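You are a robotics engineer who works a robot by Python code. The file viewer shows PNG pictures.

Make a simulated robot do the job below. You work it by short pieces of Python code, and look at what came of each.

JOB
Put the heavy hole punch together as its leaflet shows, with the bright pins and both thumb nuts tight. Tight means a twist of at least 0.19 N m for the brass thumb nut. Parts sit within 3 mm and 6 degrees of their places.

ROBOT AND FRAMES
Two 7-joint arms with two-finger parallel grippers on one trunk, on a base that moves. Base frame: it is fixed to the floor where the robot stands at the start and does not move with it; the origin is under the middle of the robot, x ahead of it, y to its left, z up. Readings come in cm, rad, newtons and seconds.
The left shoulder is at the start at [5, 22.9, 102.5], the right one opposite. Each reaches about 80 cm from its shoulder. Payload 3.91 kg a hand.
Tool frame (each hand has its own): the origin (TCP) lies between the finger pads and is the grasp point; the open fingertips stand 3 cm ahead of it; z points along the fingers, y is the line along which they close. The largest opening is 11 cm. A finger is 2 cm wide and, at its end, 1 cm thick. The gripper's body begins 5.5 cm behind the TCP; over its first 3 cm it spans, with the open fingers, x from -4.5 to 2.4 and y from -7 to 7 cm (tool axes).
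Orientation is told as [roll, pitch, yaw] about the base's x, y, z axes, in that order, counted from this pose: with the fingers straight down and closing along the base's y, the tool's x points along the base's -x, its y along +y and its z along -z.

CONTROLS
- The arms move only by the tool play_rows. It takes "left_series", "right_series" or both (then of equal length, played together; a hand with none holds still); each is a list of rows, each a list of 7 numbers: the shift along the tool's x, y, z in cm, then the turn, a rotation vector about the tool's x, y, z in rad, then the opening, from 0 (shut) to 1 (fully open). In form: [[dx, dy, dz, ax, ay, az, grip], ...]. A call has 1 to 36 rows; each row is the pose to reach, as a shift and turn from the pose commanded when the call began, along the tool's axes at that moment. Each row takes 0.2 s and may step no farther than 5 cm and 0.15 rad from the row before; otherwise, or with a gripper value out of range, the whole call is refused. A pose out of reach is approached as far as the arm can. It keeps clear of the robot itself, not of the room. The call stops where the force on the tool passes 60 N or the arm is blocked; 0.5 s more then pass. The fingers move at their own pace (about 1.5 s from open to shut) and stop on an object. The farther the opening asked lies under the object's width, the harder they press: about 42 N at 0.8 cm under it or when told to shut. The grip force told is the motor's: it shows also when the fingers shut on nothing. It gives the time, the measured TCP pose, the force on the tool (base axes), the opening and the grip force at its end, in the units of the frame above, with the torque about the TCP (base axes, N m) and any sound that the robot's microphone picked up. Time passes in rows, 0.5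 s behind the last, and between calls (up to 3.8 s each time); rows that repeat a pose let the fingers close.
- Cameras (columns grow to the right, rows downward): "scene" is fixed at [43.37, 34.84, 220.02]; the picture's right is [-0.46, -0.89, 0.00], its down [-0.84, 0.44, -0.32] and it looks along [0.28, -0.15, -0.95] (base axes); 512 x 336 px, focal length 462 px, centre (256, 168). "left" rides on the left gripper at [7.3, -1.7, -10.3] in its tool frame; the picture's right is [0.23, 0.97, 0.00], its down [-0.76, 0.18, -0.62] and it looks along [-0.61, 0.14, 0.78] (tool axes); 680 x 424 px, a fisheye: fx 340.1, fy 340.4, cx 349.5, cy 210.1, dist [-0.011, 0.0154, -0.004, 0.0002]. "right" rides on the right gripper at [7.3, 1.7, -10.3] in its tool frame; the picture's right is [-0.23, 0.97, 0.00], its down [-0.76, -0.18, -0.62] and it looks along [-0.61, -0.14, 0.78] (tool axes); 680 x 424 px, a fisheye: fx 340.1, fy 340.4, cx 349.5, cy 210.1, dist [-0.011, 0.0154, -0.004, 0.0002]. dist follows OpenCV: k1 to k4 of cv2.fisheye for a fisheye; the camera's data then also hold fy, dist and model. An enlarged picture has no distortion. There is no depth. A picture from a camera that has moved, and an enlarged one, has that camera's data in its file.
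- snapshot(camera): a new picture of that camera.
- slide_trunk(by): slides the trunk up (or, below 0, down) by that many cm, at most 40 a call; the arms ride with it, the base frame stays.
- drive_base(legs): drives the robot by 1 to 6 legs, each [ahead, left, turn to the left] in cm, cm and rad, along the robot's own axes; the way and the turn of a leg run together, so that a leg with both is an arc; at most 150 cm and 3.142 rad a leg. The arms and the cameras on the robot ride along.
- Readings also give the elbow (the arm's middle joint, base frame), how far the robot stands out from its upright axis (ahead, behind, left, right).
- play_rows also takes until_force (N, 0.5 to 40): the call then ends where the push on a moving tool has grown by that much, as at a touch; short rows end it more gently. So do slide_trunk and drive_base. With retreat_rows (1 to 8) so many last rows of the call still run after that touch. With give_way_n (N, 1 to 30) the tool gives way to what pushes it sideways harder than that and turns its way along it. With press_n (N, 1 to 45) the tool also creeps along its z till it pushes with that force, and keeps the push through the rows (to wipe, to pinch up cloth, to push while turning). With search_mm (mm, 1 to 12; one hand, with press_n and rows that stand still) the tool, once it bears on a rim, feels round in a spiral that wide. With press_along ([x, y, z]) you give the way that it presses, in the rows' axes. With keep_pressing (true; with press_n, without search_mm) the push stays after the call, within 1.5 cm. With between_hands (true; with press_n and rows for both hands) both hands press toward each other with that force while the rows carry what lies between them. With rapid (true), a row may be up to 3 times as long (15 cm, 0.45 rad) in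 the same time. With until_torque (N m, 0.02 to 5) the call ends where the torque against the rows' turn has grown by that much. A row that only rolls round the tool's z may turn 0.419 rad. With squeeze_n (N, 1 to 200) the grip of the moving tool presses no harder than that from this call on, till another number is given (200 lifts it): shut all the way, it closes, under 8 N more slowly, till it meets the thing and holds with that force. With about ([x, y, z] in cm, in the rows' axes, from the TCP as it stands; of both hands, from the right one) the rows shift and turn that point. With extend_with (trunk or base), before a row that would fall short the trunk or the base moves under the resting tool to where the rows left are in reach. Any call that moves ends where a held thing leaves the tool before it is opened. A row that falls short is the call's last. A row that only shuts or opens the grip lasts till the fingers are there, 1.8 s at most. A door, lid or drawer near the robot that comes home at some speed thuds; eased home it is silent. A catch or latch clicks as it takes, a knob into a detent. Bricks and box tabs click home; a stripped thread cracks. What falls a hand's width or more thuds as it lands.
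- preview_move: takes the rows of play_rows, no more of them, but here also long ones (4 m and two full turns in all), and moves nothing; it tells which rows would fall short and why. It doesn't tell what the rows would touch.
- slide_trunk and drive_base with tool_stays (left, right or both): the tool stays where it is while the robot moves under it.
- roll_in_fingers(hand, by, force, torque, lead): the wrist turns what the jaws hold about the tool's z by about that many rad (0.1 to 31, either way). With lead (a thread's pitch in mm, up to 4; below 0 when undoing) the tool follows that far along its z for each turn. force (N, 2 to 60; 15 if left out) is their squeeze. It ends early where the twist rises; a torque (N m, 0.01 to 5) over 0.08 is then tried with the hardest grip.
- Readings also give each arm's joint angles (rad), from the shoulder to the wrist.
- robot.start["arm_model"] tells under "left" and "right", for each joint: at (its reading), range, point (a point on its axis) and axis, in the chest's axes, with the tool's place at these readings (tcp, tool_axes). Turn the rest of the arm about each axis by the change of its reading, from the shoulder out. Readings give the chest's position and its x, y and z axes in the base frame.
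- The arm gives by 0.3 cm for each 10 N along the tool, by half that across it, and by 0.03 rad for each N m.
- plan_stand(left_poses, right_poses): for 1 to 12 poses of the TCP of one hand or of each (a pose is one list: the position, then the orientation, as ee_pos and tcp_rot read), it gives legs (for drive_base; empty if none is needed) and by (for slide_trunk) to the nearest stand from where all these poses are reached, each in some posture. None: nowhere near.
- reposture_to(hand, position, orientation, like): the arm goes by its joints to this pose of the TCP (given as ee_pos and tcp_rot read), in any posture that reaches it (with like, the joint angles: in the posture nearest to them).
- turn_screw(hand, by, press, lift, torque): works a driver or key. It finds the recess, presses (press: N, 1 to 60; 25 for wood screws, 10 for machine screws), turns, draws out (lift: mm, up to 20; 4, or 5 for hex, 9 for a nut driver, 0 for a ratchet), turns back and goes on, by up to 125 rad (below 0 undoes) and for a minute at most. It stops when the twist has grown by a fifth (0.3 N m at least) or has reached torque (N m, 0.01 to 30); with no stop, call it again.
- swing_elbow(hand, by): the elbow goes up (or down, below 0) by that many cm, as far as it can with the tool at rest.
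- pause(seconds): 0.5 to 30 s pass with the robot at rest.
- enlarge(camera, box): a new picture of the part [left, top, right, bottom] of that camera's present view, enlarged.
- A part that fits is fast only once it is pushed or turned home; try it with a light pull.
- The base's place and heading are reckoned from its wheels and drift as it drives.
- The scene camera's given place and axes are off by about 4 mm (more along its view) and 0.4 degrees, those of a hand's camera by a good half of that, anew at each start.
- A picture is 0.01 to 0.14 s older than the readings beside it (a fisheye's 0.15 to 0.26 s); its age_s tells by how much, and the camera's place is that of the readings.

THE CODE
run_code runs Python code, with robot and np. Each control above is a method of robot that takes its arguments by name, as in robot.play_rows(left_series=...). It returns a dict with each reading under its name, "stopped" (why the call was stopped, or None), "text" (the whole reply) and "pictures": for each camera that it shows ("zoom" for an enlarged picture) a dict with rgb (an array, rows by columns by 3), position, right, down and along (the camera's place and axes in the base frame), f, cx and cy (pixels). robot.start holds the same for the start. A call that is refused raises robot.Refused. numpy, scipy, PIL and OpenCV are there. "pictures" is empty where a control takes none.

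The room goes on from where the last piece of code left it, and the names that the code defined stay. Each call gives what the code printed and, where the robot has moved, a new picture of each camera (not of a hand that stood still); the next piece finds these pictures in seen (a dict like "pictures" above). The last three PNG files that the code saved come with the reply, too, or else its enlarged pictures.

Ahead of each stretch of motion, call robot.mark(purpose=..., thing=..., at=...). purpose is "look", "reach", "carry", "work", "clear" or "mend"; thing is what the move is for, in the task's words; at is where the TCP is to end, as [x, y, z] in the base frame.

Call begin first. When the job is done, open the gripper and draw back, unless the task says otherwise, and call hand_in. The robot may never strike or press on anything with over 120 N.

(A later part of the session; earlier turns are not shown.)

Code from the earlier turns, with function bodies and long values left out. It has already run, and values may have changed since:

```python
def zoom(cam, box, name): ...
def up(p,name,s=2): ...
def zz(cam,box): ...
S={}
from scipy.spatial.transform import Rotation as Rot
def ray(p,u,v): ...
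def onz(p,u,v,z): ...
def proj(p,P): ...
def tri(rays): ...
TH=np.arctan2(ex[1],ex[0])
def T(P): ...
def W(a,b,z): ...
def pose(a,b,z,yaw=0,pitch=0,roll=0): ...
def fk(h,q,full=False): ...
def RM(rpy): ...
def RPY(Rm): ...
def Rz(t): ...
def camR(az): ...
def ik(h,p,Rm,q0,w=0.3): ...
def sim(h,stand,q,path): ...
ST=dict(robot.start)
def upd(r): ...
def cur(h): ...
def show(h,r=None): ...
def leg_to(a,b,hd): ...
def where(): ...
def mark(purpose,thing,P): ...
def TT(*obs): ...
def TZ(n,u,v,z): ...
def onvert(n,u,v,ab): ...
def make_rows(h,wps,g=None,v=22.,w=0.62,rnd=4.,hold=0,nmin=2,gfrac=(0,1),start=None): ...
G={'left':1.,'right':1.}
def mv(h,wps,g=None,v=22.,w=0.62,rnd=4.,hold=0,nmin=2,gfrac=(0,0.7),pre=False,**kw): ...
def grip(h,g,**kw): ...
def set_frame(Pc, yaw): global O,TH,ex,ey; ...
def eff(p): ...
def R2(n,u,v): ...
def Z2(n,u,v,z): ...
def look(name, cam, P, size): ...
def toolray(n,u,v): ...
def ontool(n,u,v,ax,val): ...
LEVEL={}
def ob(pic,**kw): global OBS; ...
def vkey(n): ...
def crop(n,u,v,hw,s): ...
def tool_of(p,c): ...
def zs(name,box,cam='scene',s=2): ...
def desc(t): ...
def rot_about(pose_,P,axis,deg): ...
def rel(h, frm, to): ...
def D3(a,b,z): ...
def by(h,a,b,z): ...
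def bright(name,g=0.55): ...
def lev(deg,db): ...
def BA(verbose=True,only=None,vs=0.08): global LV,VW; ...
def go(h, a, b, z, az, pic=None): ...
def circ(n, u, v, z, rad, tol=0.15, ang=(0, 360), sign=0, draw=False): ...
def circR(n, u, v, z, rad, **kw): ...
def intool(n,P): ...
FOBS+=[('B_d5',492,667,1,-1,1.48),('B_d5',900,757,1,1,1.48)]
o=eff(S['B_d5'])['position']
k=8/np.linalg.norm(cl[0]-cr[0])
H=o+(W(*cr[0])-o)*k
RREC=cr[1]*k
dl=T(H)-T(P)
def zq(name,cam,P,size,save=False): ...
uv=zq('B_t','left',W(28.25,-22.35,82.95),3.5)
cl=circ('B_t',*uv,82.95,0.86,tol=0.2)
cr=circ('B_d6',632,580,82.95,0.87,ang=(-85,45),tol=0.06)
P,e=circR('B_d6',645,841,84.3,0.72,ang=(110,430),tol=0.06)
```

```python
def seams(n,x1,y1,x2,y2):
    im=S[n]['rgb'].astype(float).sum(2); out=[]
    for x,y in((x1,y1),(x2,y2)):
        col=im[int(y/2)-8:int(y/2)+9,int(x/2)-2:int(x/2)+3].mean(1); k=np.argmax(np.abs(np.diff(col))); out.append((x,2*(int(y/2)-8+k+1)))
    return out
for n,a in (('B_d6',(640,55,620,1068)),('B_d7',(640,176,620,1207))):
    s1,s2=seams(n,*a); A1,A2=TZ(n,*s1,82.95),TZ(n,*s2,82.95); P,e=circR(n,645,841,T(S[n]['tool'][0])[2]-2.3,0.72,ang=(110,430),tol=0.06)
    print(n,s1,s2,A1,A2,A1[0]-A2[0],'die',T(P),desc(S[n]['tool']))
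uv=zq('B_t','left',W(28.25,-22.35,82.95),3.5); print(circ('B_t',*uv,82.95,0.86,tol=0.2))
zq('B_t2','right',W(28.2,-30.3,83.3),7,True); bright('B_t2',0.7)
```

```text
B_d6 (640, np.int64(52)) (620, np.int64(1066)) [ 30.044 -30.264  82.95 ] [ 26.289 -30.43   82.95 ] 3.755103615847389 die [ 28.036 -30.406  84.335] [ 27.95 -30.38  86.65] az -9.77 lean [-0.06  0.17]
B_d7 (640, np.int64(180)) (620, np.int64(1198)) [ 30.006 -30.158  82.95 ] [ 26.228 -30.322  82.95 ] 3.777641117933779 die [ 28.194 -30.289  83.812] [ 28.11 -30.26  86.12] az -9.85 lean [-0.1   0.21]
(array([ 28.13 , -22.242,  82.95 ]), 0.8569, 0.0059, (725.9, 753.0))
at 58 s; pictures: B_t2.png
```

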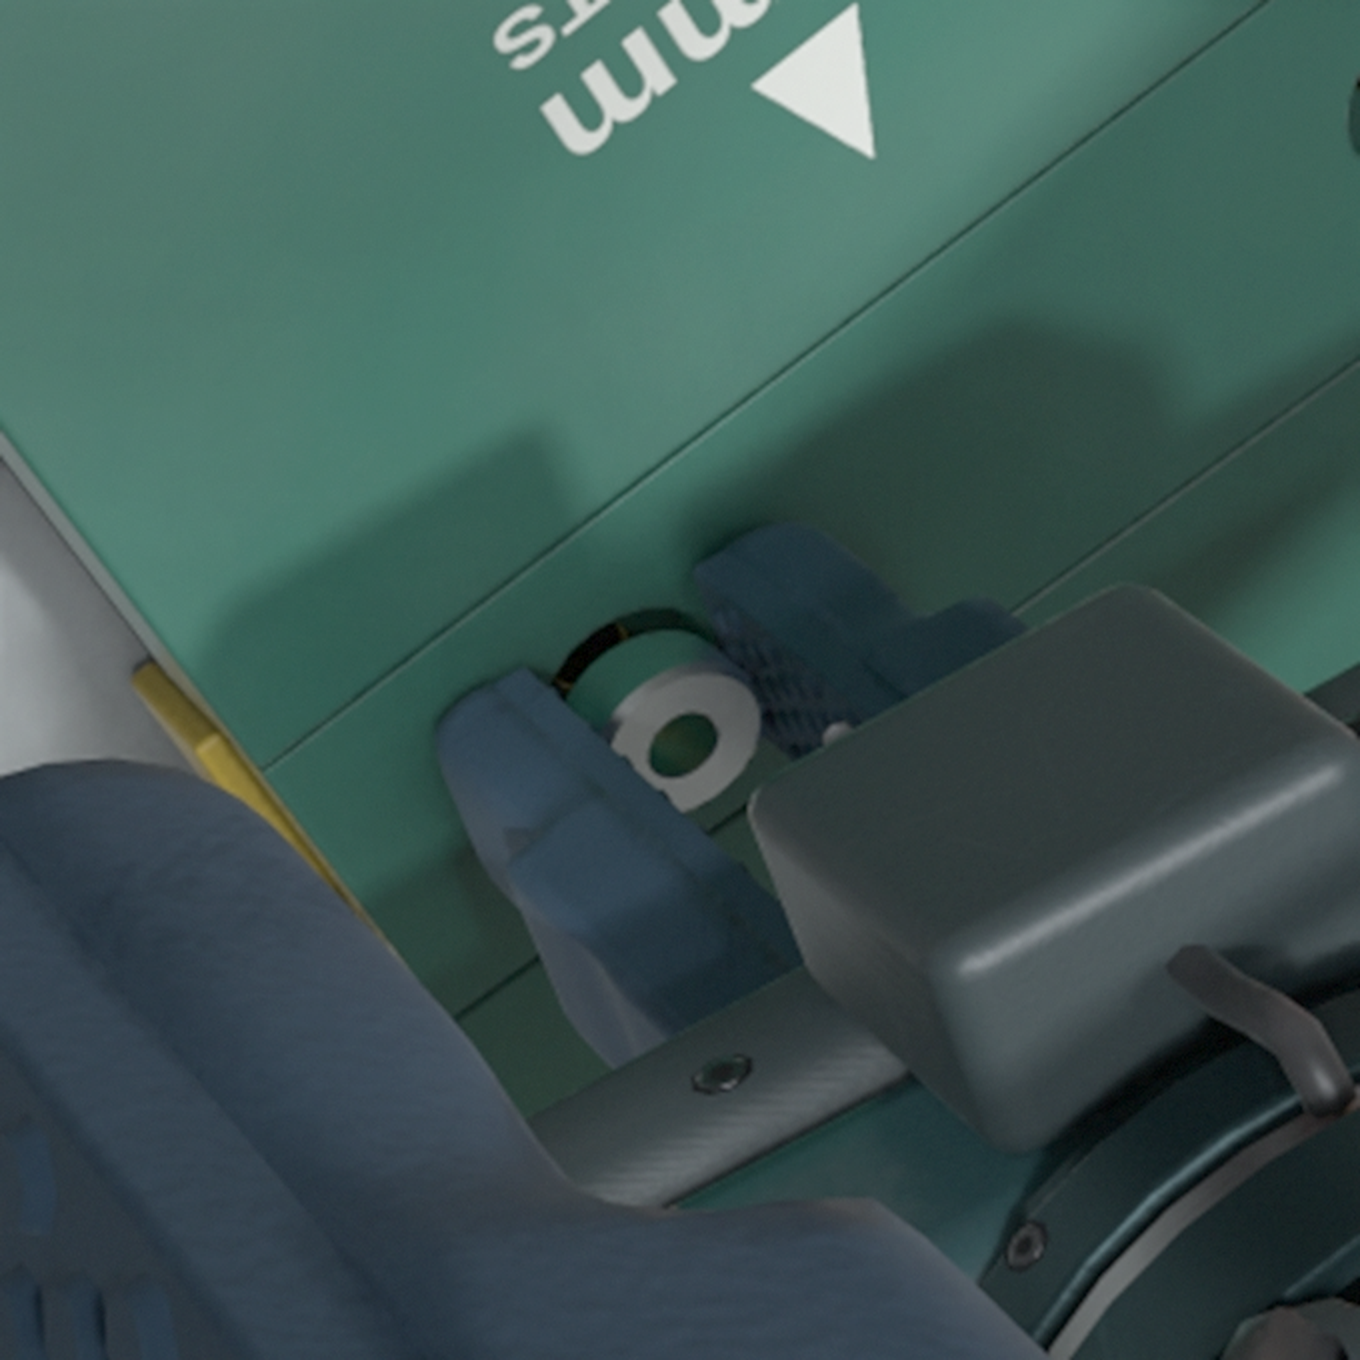

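```python
r=mv('left',[by('left',-0.11,0.02,0.02),by('left',-0.11,0.02,-0.3)],v=0.8,rnd=0.03,until_force=3)
zs('B_d7',[305,100,405,200],'left'); bright('B_d7',0.7)
zq('B_t2','right',W(28.2,-30.3,83.3),7,True); bright('B_t2',0.7)
```

```text
left T [ 27.93 -30.29  85.97] az -9.7 lean [-0.02  0.24] w 1.48 gf 11.9 F [ 1.2  1.2 -0.2] Tq [0.05 0.01 0.01] q [ 1.44  0.36 -1.67  1.09 -1.61  1.38  1.14] elb [ 18.  -2. 111.] stop: stopped in row 4 (left hand): the force on the tool changed by as much as was asked; the commanded pose now lies on the row's line, as far along as the tool got
   > left joints allow a turn about the tool's z of: [4.014, -1.745]
   > stops so far: 1
   > stopped in row 4 (left hand): the force on the tool changed by as much as was asked; the commanded pose now lies on the row's line, as far along as the tool got
at 59 s; pictures: scene, B_d7.png, B_t2.png
```

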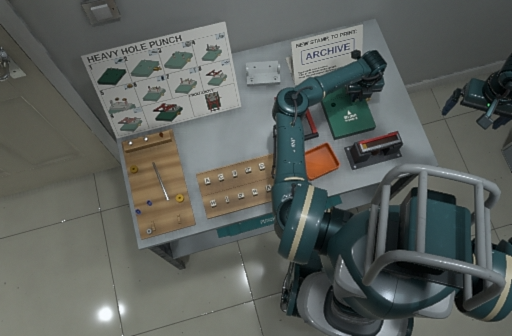

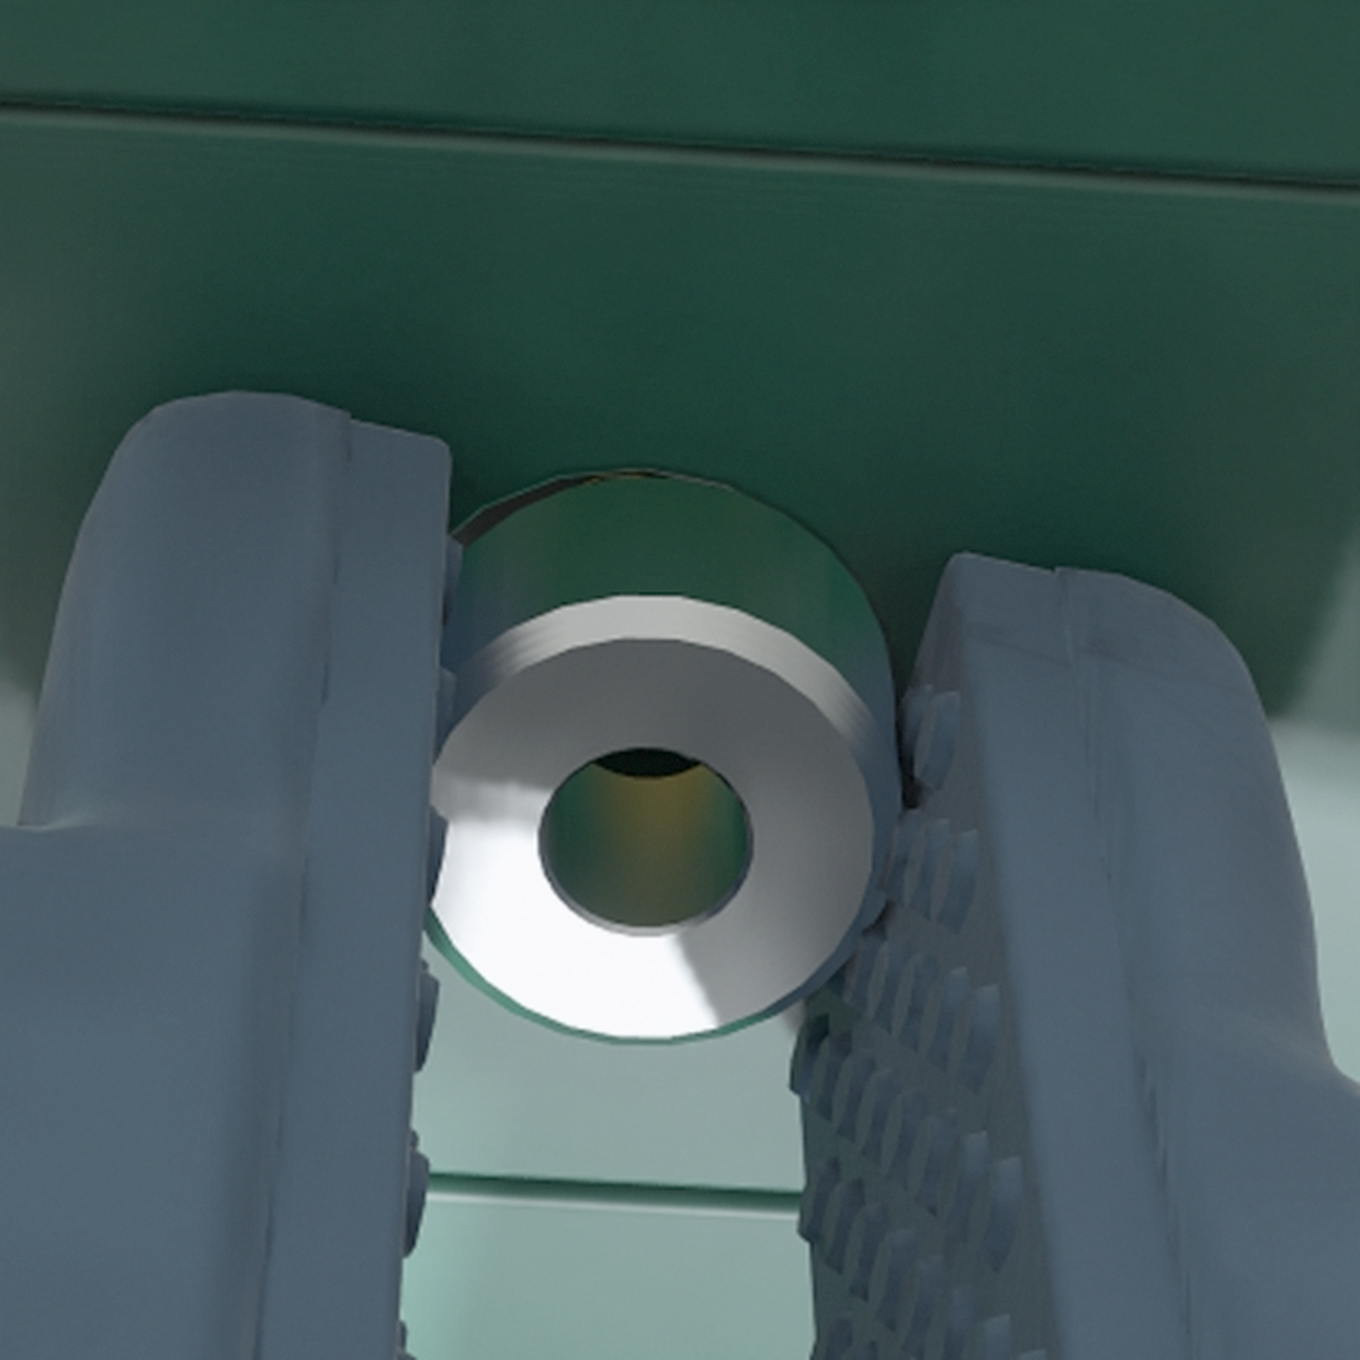

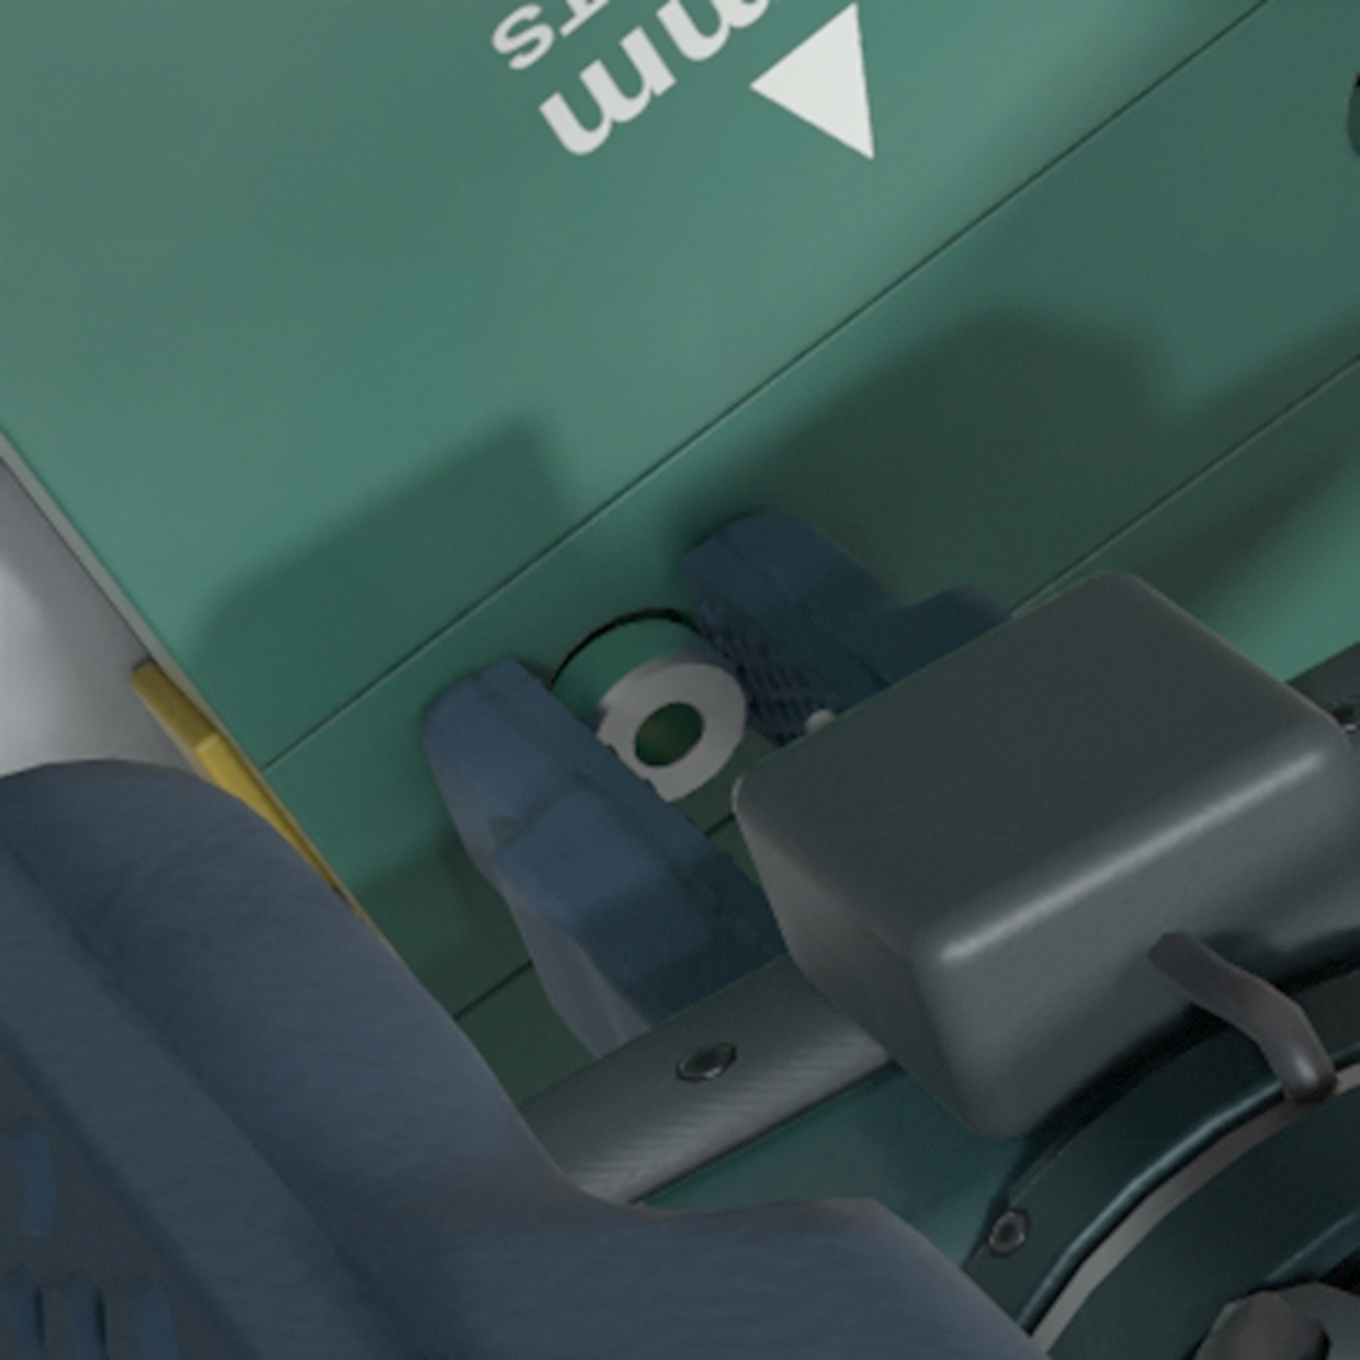

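```python
r=mv('left',[by('left',0.015,0.06,0.02),by('left',0.015,0.06,-0.3)],v=0.8,rnd=0.03,until_force=3)
zs('B_d7',[305,100,405,200],'left'); bright('B_d7',0.7)
zq('B_t2','right',W(28.2,-30.3,83.3),7,True); bright('B_t2',0.7)
```

```text
left T [ 27.94 -30.24  85.97] az -9.7 lean [-0.02  0.24] w 1.48 gf 12.5 F [-0.4  0.7  0.6] Tq [-0.01 -0.    0.03] q [ 1.44  0.37 -1.67  1.09 -1.62  1.38  1.14] elb [ 19.  -2. 111.] stop: stopped in row 5 (left hand): the force on the tool changed by as much as was asked; the commanded pose now lies on the row's line, as far along as the tool got
   > left joints allow a turn about the tool's z of: [4.014, -1.745]
   > stops so far: 1
   > stopped in row 5 (left hand): the force on the tool changed by as much as was asked; the commanded pose now lies on the row's line, as far along as the tool got
at 60 s; pictures: scene, B_d7.png, B_t2.png
```

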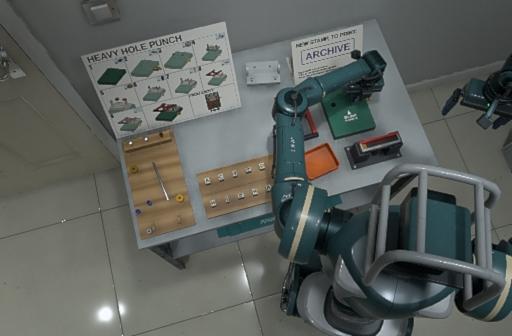

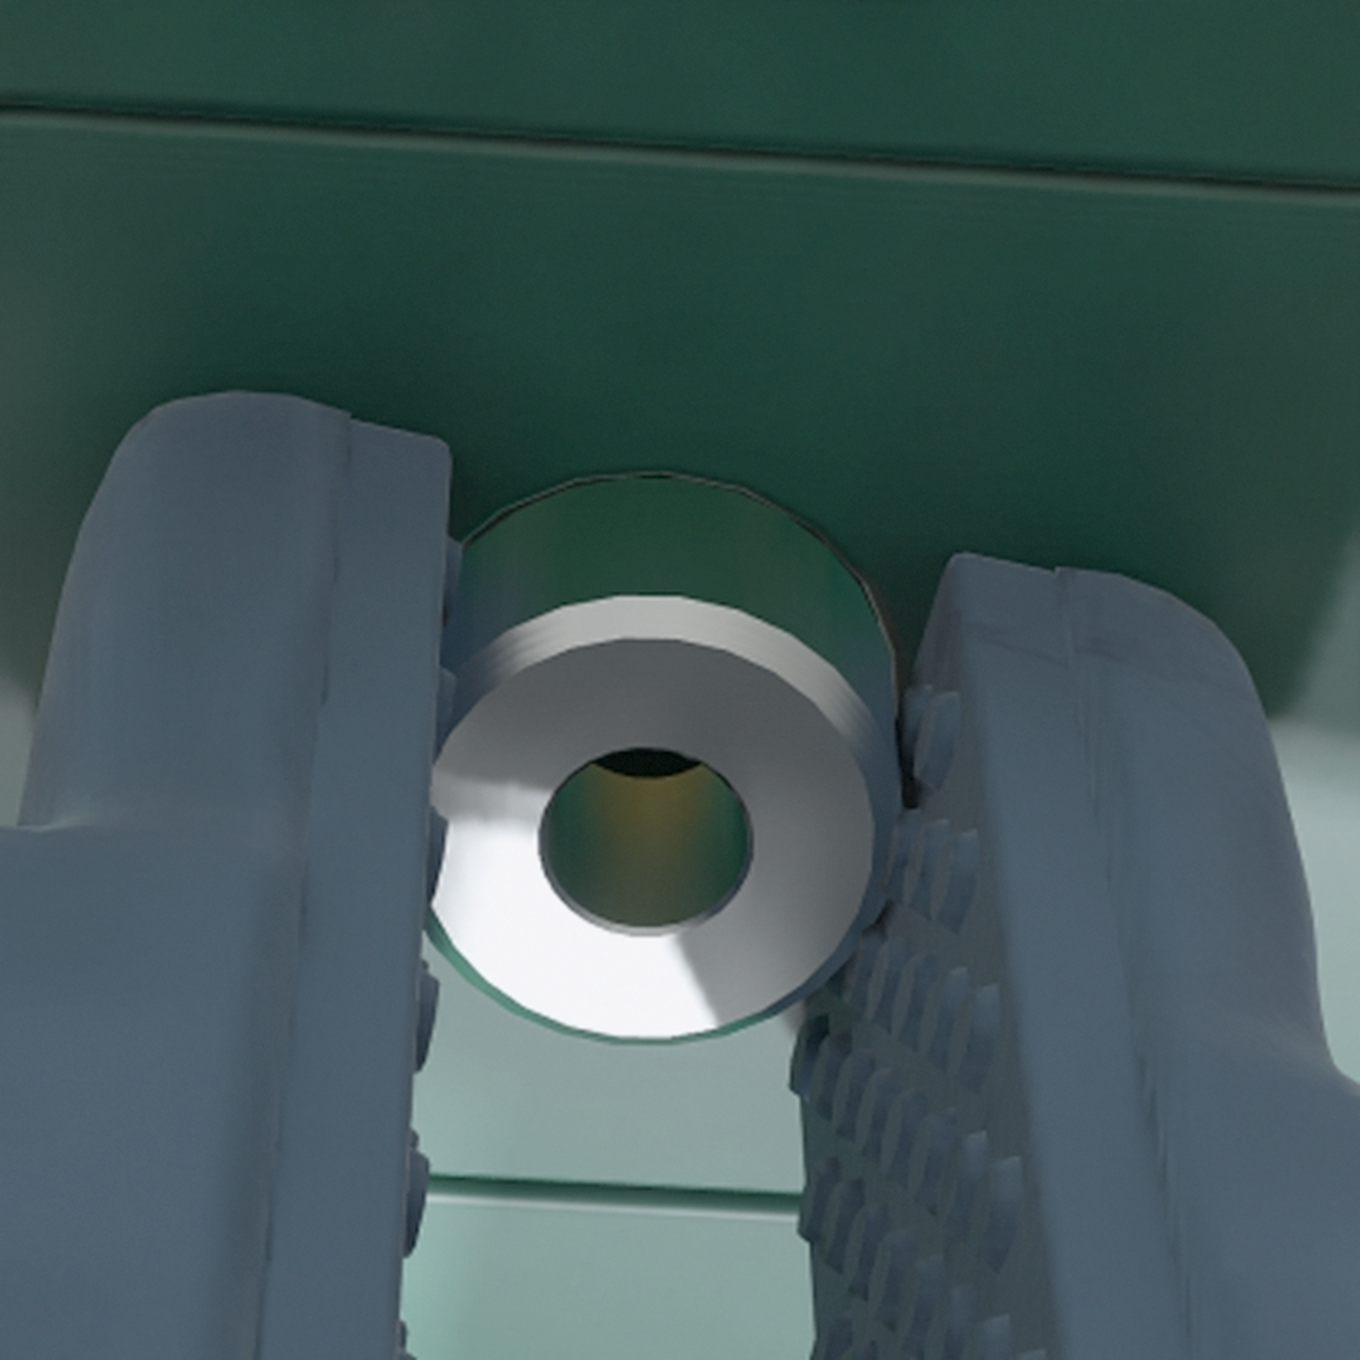

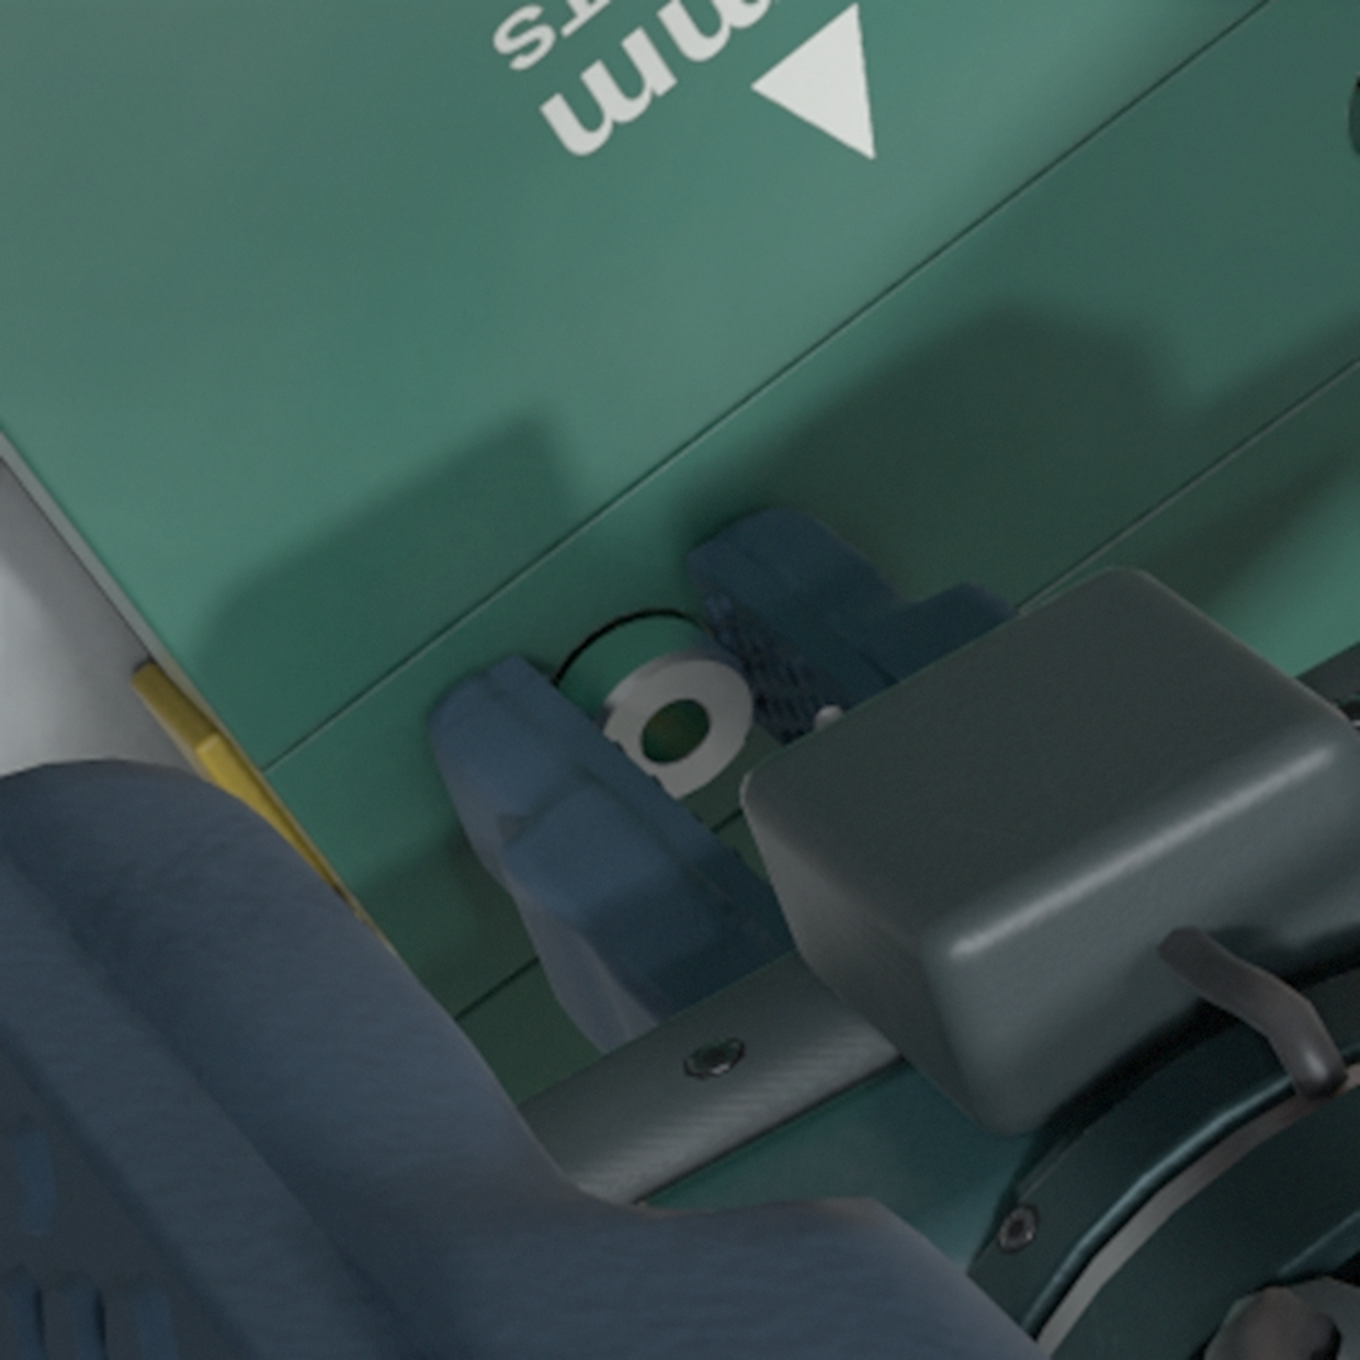

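```python
mark('clear','die',W(28,-30.3,92))
r=mv('left',[by('left',0,0,0.05)],g=3.0,nmin=3,gfrac=(0,0.3))
zs('B_d8',[305,100,405,200],'left'); bright('B_d8',0.7)
zq('B_t2','right',W(28.2,-30.3,83.3),7,True); bright('B_t2',0.7)
wps=[(W(27.5,-30,96),None),(W(22,10,99),camR(-30)),(W(6,43,95),camR(-68)),(W(3.6,44.4,88),camR(-70))]
mv('left',wps,pre=True)
```

```text
left T [ 27.84 -30.22  85.92] az -9.7 lean [-0.02  0.24] w 2.96 gf 0.0 F [-0.9 -0.4  0.3] Tq [-0.03  0.   -0.01] q [ 1.44  0.37 -1.67  1.1  -1.62  1.38  1.15] elb [ 18.  -2. 111.] stop: None
   > left joints allow a turn about the tool's z of: [4.014, -1.745]
   > stops so far: 1
24 every row is in reach
at 61 s; pictures: scene, left, B_d8.png, B_t2.png
```

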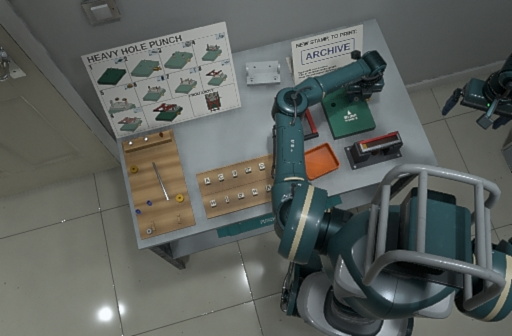

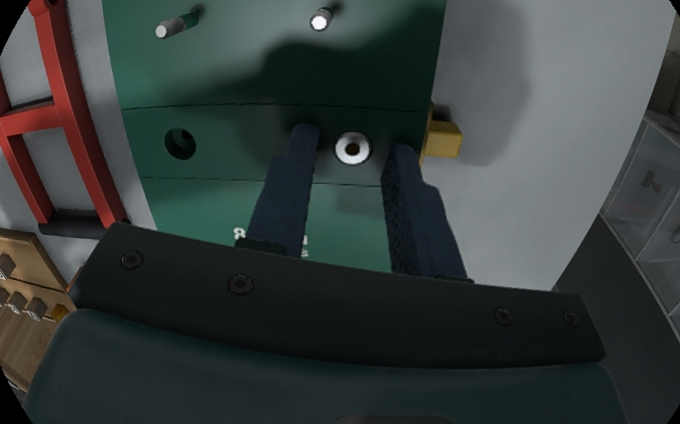

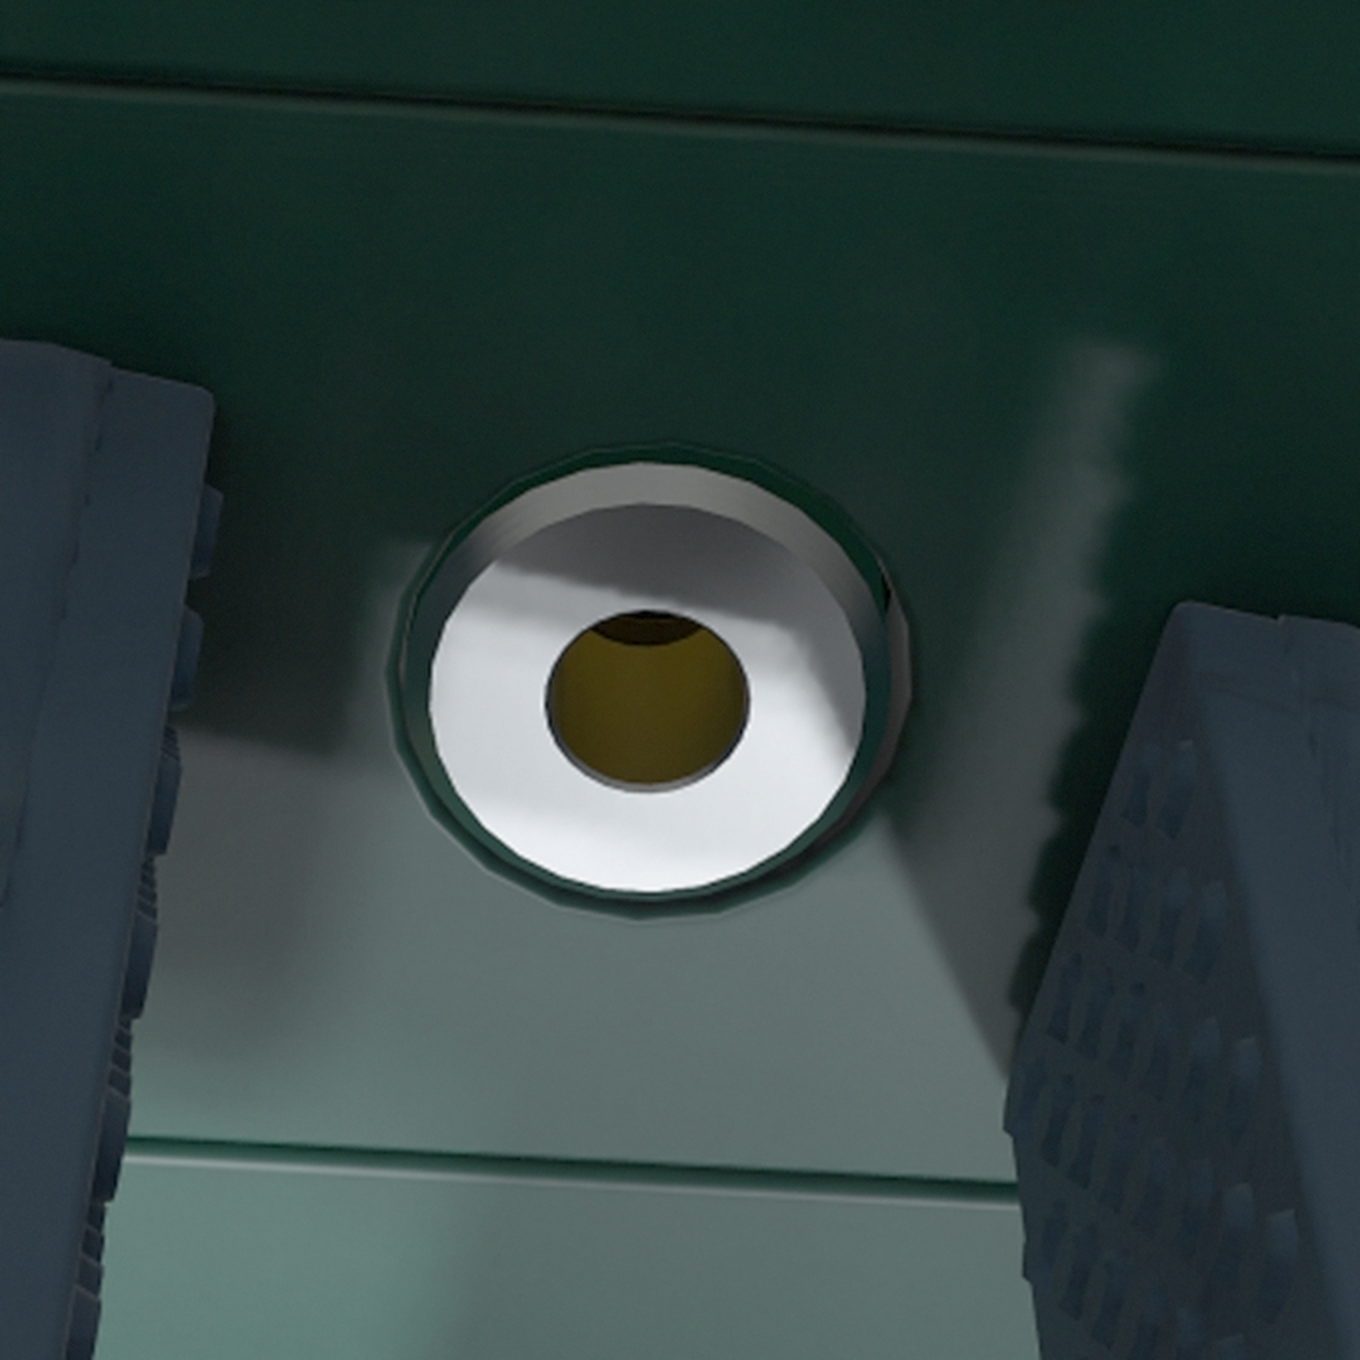

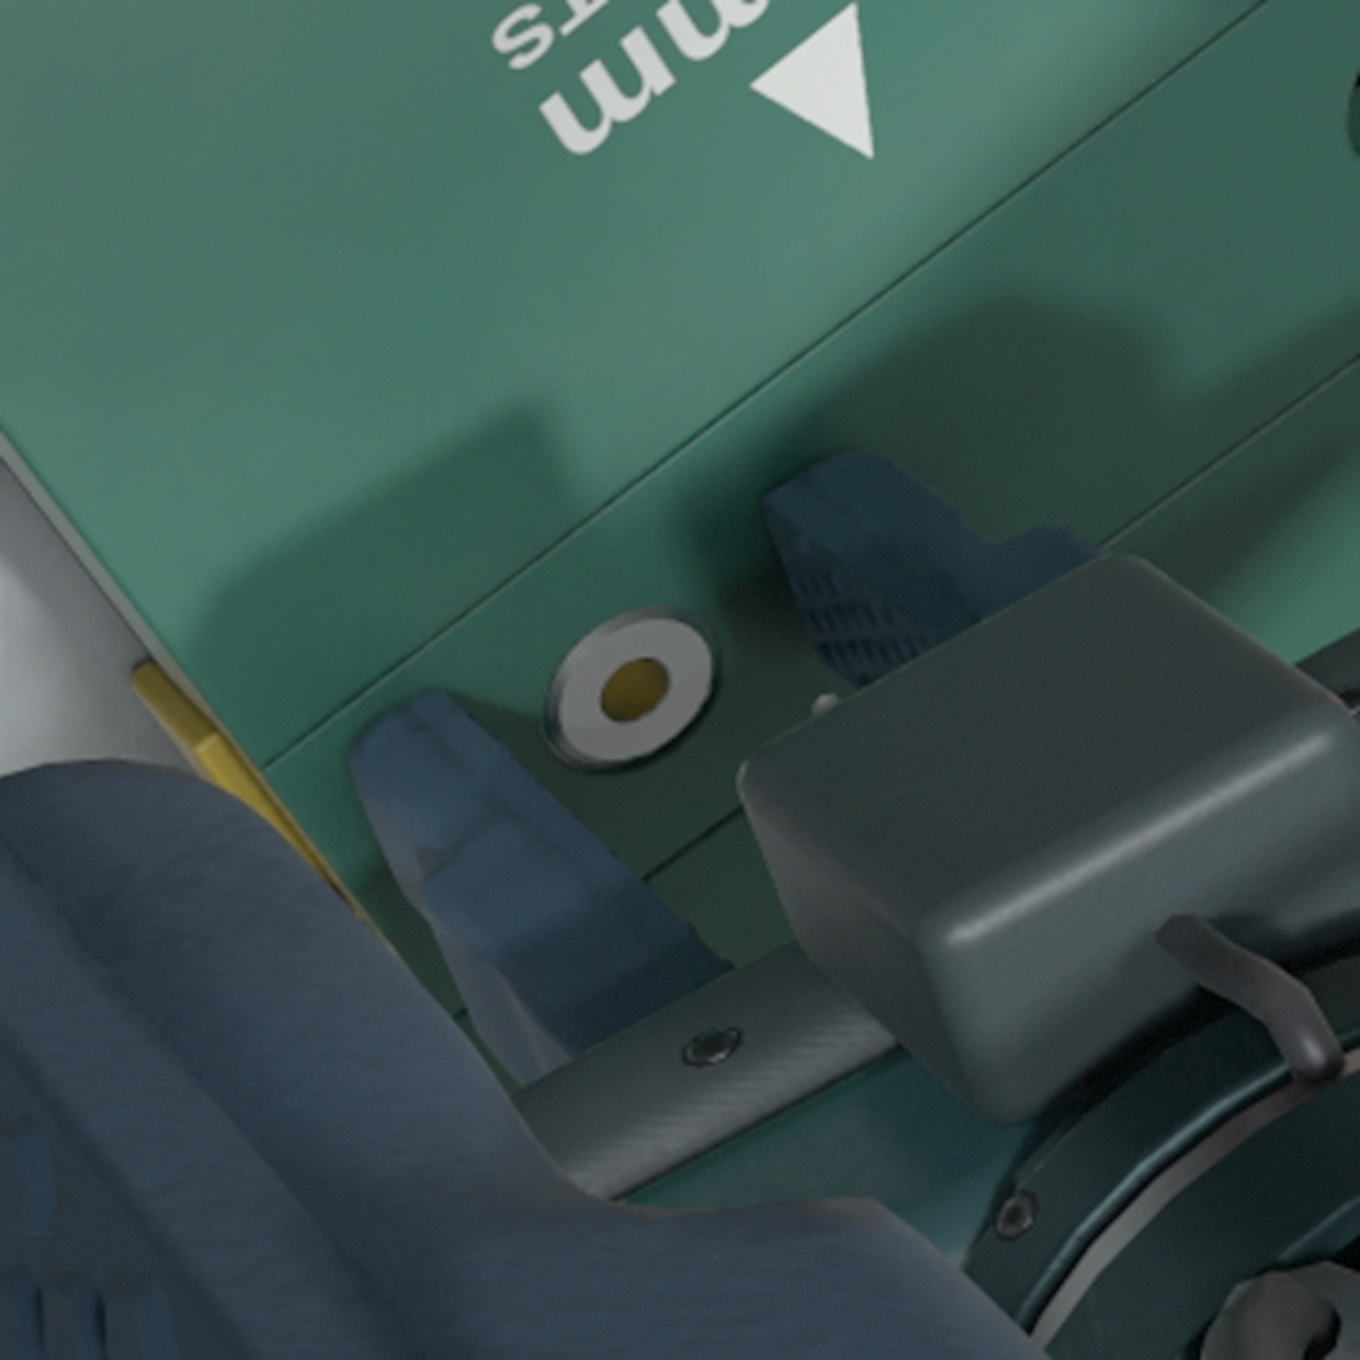

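```python
def prev(h,wps):
    p0,Ra=cur(h); rows=[]; Rl=Ra
    for p,Rm in wps:
        Rl=Rl if Rm is None else Rm
        rows.append([float(x) for x in list(Ra.T@(p-p0))+list(Rot.from_matrix(Ra.T@Rl).as_rotvec())+[G[h]]])
    t=robot.preview_move(**{h+'_series':rows})['text']; print(t); return t.startswith('every row')
ok=prev('left',wps+[(W(3.6,44.4,83.9),camR(-70)),(W(4,44,95),camR(-70)),(W(22,10,99),camR(-70)),(W(28,-22.3,95),camR(-70)),(W(28,-22.3,86),camR(-70))])
if ok:
    mark('reach','die',W(3.6,44.4,83.9))
    r=mv('left',wps,v=23,g=3.2)
    zs('B_e1',[285,60,425,200],'left')
```

```text
left hand would fall short: row 8, 9 (row 8: joint 1, 2 at its end (1 is at the shoulder); short by 0.9 cm and 0.0 rad; another posture of the arm reaches the last pose; with extend_with the robot looks for a place from which the rows are in reach)
at 61 s; pictures: scene
```

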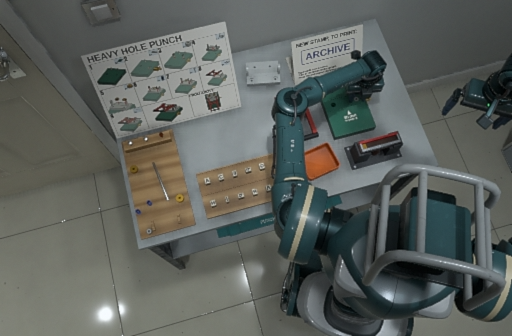

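```python
def P_(L): return [(W(a,b,z),camR(az)) for a,b,z,az in L]
def simq(h,L,q=None):
    x,y,t=ST['robot x, y, heading']; c=T(ST['chest position'])
    return sim(h,(c[0],c[1],np.degrees(t-TH),c[2]),np.array(ST[h+'_joint angles']) if q is None else q,[(str(l),l) for l in L])
cands={
'same':[(27.5,-30,96,-10),(22,10,99,-30),(6,43,95,-68),(3.6,44.4,83.9,-70),(6,43,95,-68),(22,10,99,-30),(28,-22.3,95,-10),(28,-22.3,86,-10)],
'wide':[(28,-30,96,-10),(30,5,99,-30),(24,32,97,-50),(4,44,93,-70),(3.6,44.4,83.9,-70),(4,44,93,-70),(24,32,97,-50),(30,5,99,-30),(28,-22.3,95,-10),(28,-22.3,86,-10)],
'widehigh':[(28,-30,96,-10),(30,5,102,-30),(24,32,102,-50),(4,44,97,-70),(3.6,44.4,83.9,-70),(4,44,93,-70),(24,32,94,-50),(30,5,94,-30),(28,-22.3,94,-10),(28,-22.3,86,-10)],
'lowhigh':[(28,-30,93,-10),(30,5,93,-30),(24,32,93,-50),(4,44,92,-70),(3.6,44.4,83.9,-70),(4,44,97,-70),(24,32,101,-50),(30,5,101,-30),(28,-22.3,94,-10),(28,-22.3,86,-10)]}
for k,L_ in cands.items():
    print(k); prev('left',P_(L_)); simq('left',L_)
```

```text
same
every row is in reach
(27.5, -30, 96, -10) [ 1.6   0.42 -1.61  1.21 -1.54  1.55  1.18] err 0.00 elbow [ 19.  -1. 116.] d 52.5
(22, 10, 99, -30) [ 1.69  1.73 -1.57  2.11 -1.53  1.68  0.43] err 0.00 elbow [  3.  33. 115.] d 33.6
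(6, 43, 95, -68) [ 1.15  2.57 -1.68  1.79 -1.28  1.18 -1.46] err 0.03 elbow [-20.  34. 125.] d 41.2
(3.6, 44.4, 83.9, -70) [ 1.32  2.48 -2.02  1.7  -1.42  0.96 -1.53] err 0.00 elbow [-19.  35. 120.] d 43.3
(6, 43, 95, -68) [ 1.14  2.57 -1.68  1.79 -1.27  1.17 -1.47] err 0.00 elbow [-20.  33. 125.] d 41.2
(22, 10, 99, -30) [ 0.75  1.82 -0.77  2.11 -1.42  1.47  0.41] err 0.00 elbow [  3.  33. 121.] d 33.6
(28, -22.3, 95, -10) [ 1.16  0.57 -0.95  1.46 -1.98  1.89  1.12] err 0.00 elbow [ 18.   5. 105.] d 48.1
(28, -22.3, 86, -10) [ 1.02  0.56 -1.01  1.41 -2.07  1.71  1.07] err 0.00 elbow [ 17.   5. 102.] d 49.1
wide
every row is in reach
(28, -30, 96, -10) [ 1.59  0.42 -1.61  1.18 -1.54  1.55  1.16] err 0.00 elbow [ 19.  -1. 116.] d 52.9
(30, 5, 99, -30) [ 1.68  1.43 -1.59  1.79 -1.54  1.65  0.41] err 0.00 elbow [ 11.  28. 116.] d 41.3
(24, 32, 97, -50) [ 1.66  2.03 -1.58  1.66 -1.61  1.64 -0.67] err 0.00 elbow [ -6.  36. 114.] d 44.0
(4, 44, 93, -70) [ 1.04  2.57 -1.78  1.78 -1.18  1.01 -1.59] err 0.01 elbow [-19.  33. 127.] d 41.5
(3.6, 44.4, 83.9, -70) [ 1.17  2.42 -2.04  1.7  -1.28  0.83 -1.56] err 0.00 elbow [-17.  35. 123.] d 43.3
(4, 44, 93, -70) [ 1.04  2.57 -1.78  1.78 -1.18  1.01 -1.59] err 0.00 elbow [-19.  33. 127.] d 41.5
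(24, 32, 97, -50) [ 0.72  2.13 -1.19  1.66 -1.17  1.18 -0.75] err 0.00 elbow [ -4.  33. 127.] d 44.0
(30, 5, 99, -30) [ 0.75  1.33 -0.52  1.79 -1.7   1.85  0.4 ] err 0.00 elbow [ 11.  27. 110.] d 41.3
(28, -22.3, 95, -10) [ 1.08  0.52 -0.82  1.46 -2.08  1.97  1.08] err 0.00 elbow [ 18.   4. 103.] d 48.1
(28, -22.3, 86, -10) [ 0.95  0.52 -0.88  1.41 -2.17  1.78  1.03] err 0.00 elbow [ 16.   5. 100.] d 49.1
widehigh
left hand would fall short: row 4, 5, 6 (row 4: joint 2, 6 at its end (1 is at the shoulder); short by 1.7 cm and 0.017 rad; another posture of the arm reaches the last pose; with extend_with the robot looks for a place from which the rows are in reach)
(28, -30, 96, -10) [ 1.59  0.42 -1.61  1.18 -1.54  1.55  1.16] err 0.00 elbow [ 19.  -1. 116.] d 52.9
(30, 5, 102, -30) [ 1.73  1.42 -1.56  1.78 -1.51  1.73  0.41] err 0.00 elbow [ 11.  28. 116.] d 41.6
(24, 32, 102, -50) [ 1.75  2.   -1.47  1.65 -1.63  1.84 -0.67] err 0.00 elbow [ -5.  36. 113.] d 44.4
(4, 44, 97, -70) [ 2.01  2.57 -1.44  1.74 -1.89  2.01 -1.57] err 1.18 elbow [-20.  33. 105.] d 42.3
(3.6, 44.4, 83.9, -70) [ 1.46  2.53 -1.99  1.7  -1.53  1.08 -1.51] err 0.00 elbow [-21.  35. 117.] d 43.3
(4, 44, 93, -70) [ 1.04  2.57 -1.78  1.78 -1.18  1.01 -1.59] err 0.00 elbow [-19.  33. 127.] d 41.5
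(24, 32, 94, -50) [ 0.77  2.08 -1.27  1.66 -1.22  1.13 -0.74] err 0.00 elbow [ -3.  34. 125.] d 44.1
(30, 5, 94, -30) [ 0.81  1.39 -0.78  1.79 -1.68  1.64  0.4 ] err 0.00 elbow [ 10.  28. 111.] d 41.2
(28, -22.3, 94, -10) [ 1.14  0.57 -0.95  1.46 -1.99  1.88  1.11] err 0.00 elbow [ 18.   5. 105.] d 48.1
(28, -22.3, 86, -10) [ 1.02  0.56 -1.    1.41 -2.07  1.71  1.07] err 0.00 elbow [ 17.   5. 102.] d 49.1
lowhigh
left hand would fall short: row 9, 10 (row 9: joint 1, 2 at its end (1 is at the shoulder); short by 1.6 cm and 0.017 rad; another posture of the arm reaches the last pose; with extend_with the robot looks for a place from which the rows are in reach)
(28, -30, 93, -10) [ 1.55  0.41 -1.63  1.18 -1.56  1.5   1.16] err 0.00 elbow [ 19.  -1. 114.] d 53.0
(30, 5, 93, -30) [ 1.57  1.43 -1.66  1.79 -1.59  1.48  0.41] err 0.00 elbow [ 11.  28. 115.] d 41.3
(24, 32, 93, -50) [ 1.56  2.03 -1.66  1.66 -1.57  1.47 -0.67] err 0.00 elbow [ -6.  36. 115.] d 44.1
(4, 44, 92, -70) [ 1.13  2.57 -1.8   1.78 -1.26  1.05 -1.56] err 0.01 elbow [-20.  33. 125.] d 41.5
(3.6, 44.4, 83.9, -70) [ 1.25  2.46 -2.03  1.7  -1.36  0.89 -1.54] err 0.00 elbow [-18.  35. 121.] d 43.3
(4, 44, 97, -70) [ 0.59  2.57 -1.77  1.79 -0.68  0.81 -1.9 ] err 0.01 elbow [-13.  29. 136.] d 41.4
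(24, 32, 101, -50) [ 0.05  2.42 -1.07  1.65 -0.47  0.91 -1.17] err 0.00 elbow [  1.  24. 137.] d 44.3
(30, 5, 101, -30) [-0.38  2.57 -0.28  1.78 -0.53  0.86 -0.1 ] err 0.00 elbow [  8.  14. 138.] d 41.5
(28, -22.3, 94, -10) [-1.15  2.57  0.86  1.51 -1.16  1.14  1.12] err 1.08 elbow [ 18.   5. 125.] d 47.1
(28, -22.3, 86, -10) [-1.15  2.57  0.67  1.61 -1.17  0.87  1.14] err 4.46 elbow [ 18.   5. 124.] d 45.1
at 61 s; pictures: scene
```

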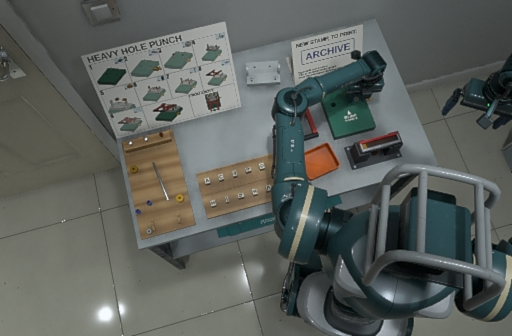

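```python
L_=[(27.5,-29,93,-10),(18,10,94,-40),(4,42,89,-69),(3.65,44.5,86.5,-70)]
back=[(3.65,44.5,83.9,-70),(4,44,89,-70),(18,10,94,-40),(28,-21.5,93,-10),(28,-22.3,86,-10)]
simq('left',L_+back)
if prev('left',P_(L_+back)):
    mark('reach','die',W(3.6,44.4,83.9))
    r=mv('left',P_(L_),v=23,g=3.2,rnd=3)
    zs('B_e1',[285,70,425,210],'left')
```

```text
(27.5, -29, 93, -10) [ 1.55  0.45 -1.63  1.24 -1.57  1.49  1.19] err 0.00 elbow [ 19.  -0. 114.] d 51.9
(18, 10, 94, -40) [ 1.58  1.82 -1.65  2.26 -1.62  1.51  0.31] err 0.00 elbow [  0.  34. 115.] d 29.6
(4, 42, 89, -69) [ 1.25  2.57 -1.86  1.84 -1.41  1.06 -1.44] err 0.00 elbow [-21.  34. 122.] d 40.1
(3.65, 44.5, 86.5, -70) [ 1.31  2.53 -1.94  1.72 -1.42  1.04 -1.53] err 0.00 elbow [-20.  35. 121.] d 42.8
(3.65, 44.5, 83.9, -70) [ 1.36  2.49 -2.01  1.69 -1.45  0.99 -1.52] err 0.00 elbow [-20.  35. 119.] d 43.4
(4, 44, 89, -70) [ 1.27  2.55 -1.86  1.76 -1.39  1.08 -1.52] err 0.00 elbow [-21.  34. 122.] d 41.9
(18, 10, 94, -40) [ 1.14  1.84 -1.28  2.26 -1.57  1.4   0.32] err 0.00 elbow [  1.  34. 118.] d 29.6
(28, -21.5, 93, -10) [ 1.32  0.68 -1.29  1.48 -1.78  1.68  1.17] err 0.00 elbow [ 19.   7. 109.] d 47.7
(28, -22.3, 86, -10) [ 1.22  0.63 -1.34  1.41 -1.85  1.54  1.14] err 0.00 elbow [ 19.   6. 106.] d 49.1
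every row is in reach
left T [ 3.97 44.39 86.49] az -69.8 lean [-0.07 -0.15] w 3.27 gf 0.1 F [ 0.3 -0.1 -0.4] Tq [-0.01  0.01  0.02] q [ 1.21  2.48 -1.96  1.72 -1.33  0.95 -1.55] elb [-19.  35. 123.] stop: None
   > left joints allow a turn about the tool's z of: [1.396, -6.109]
   > stops so far: 1
at 66 s; pictures: scene, left, B_e1.png
```

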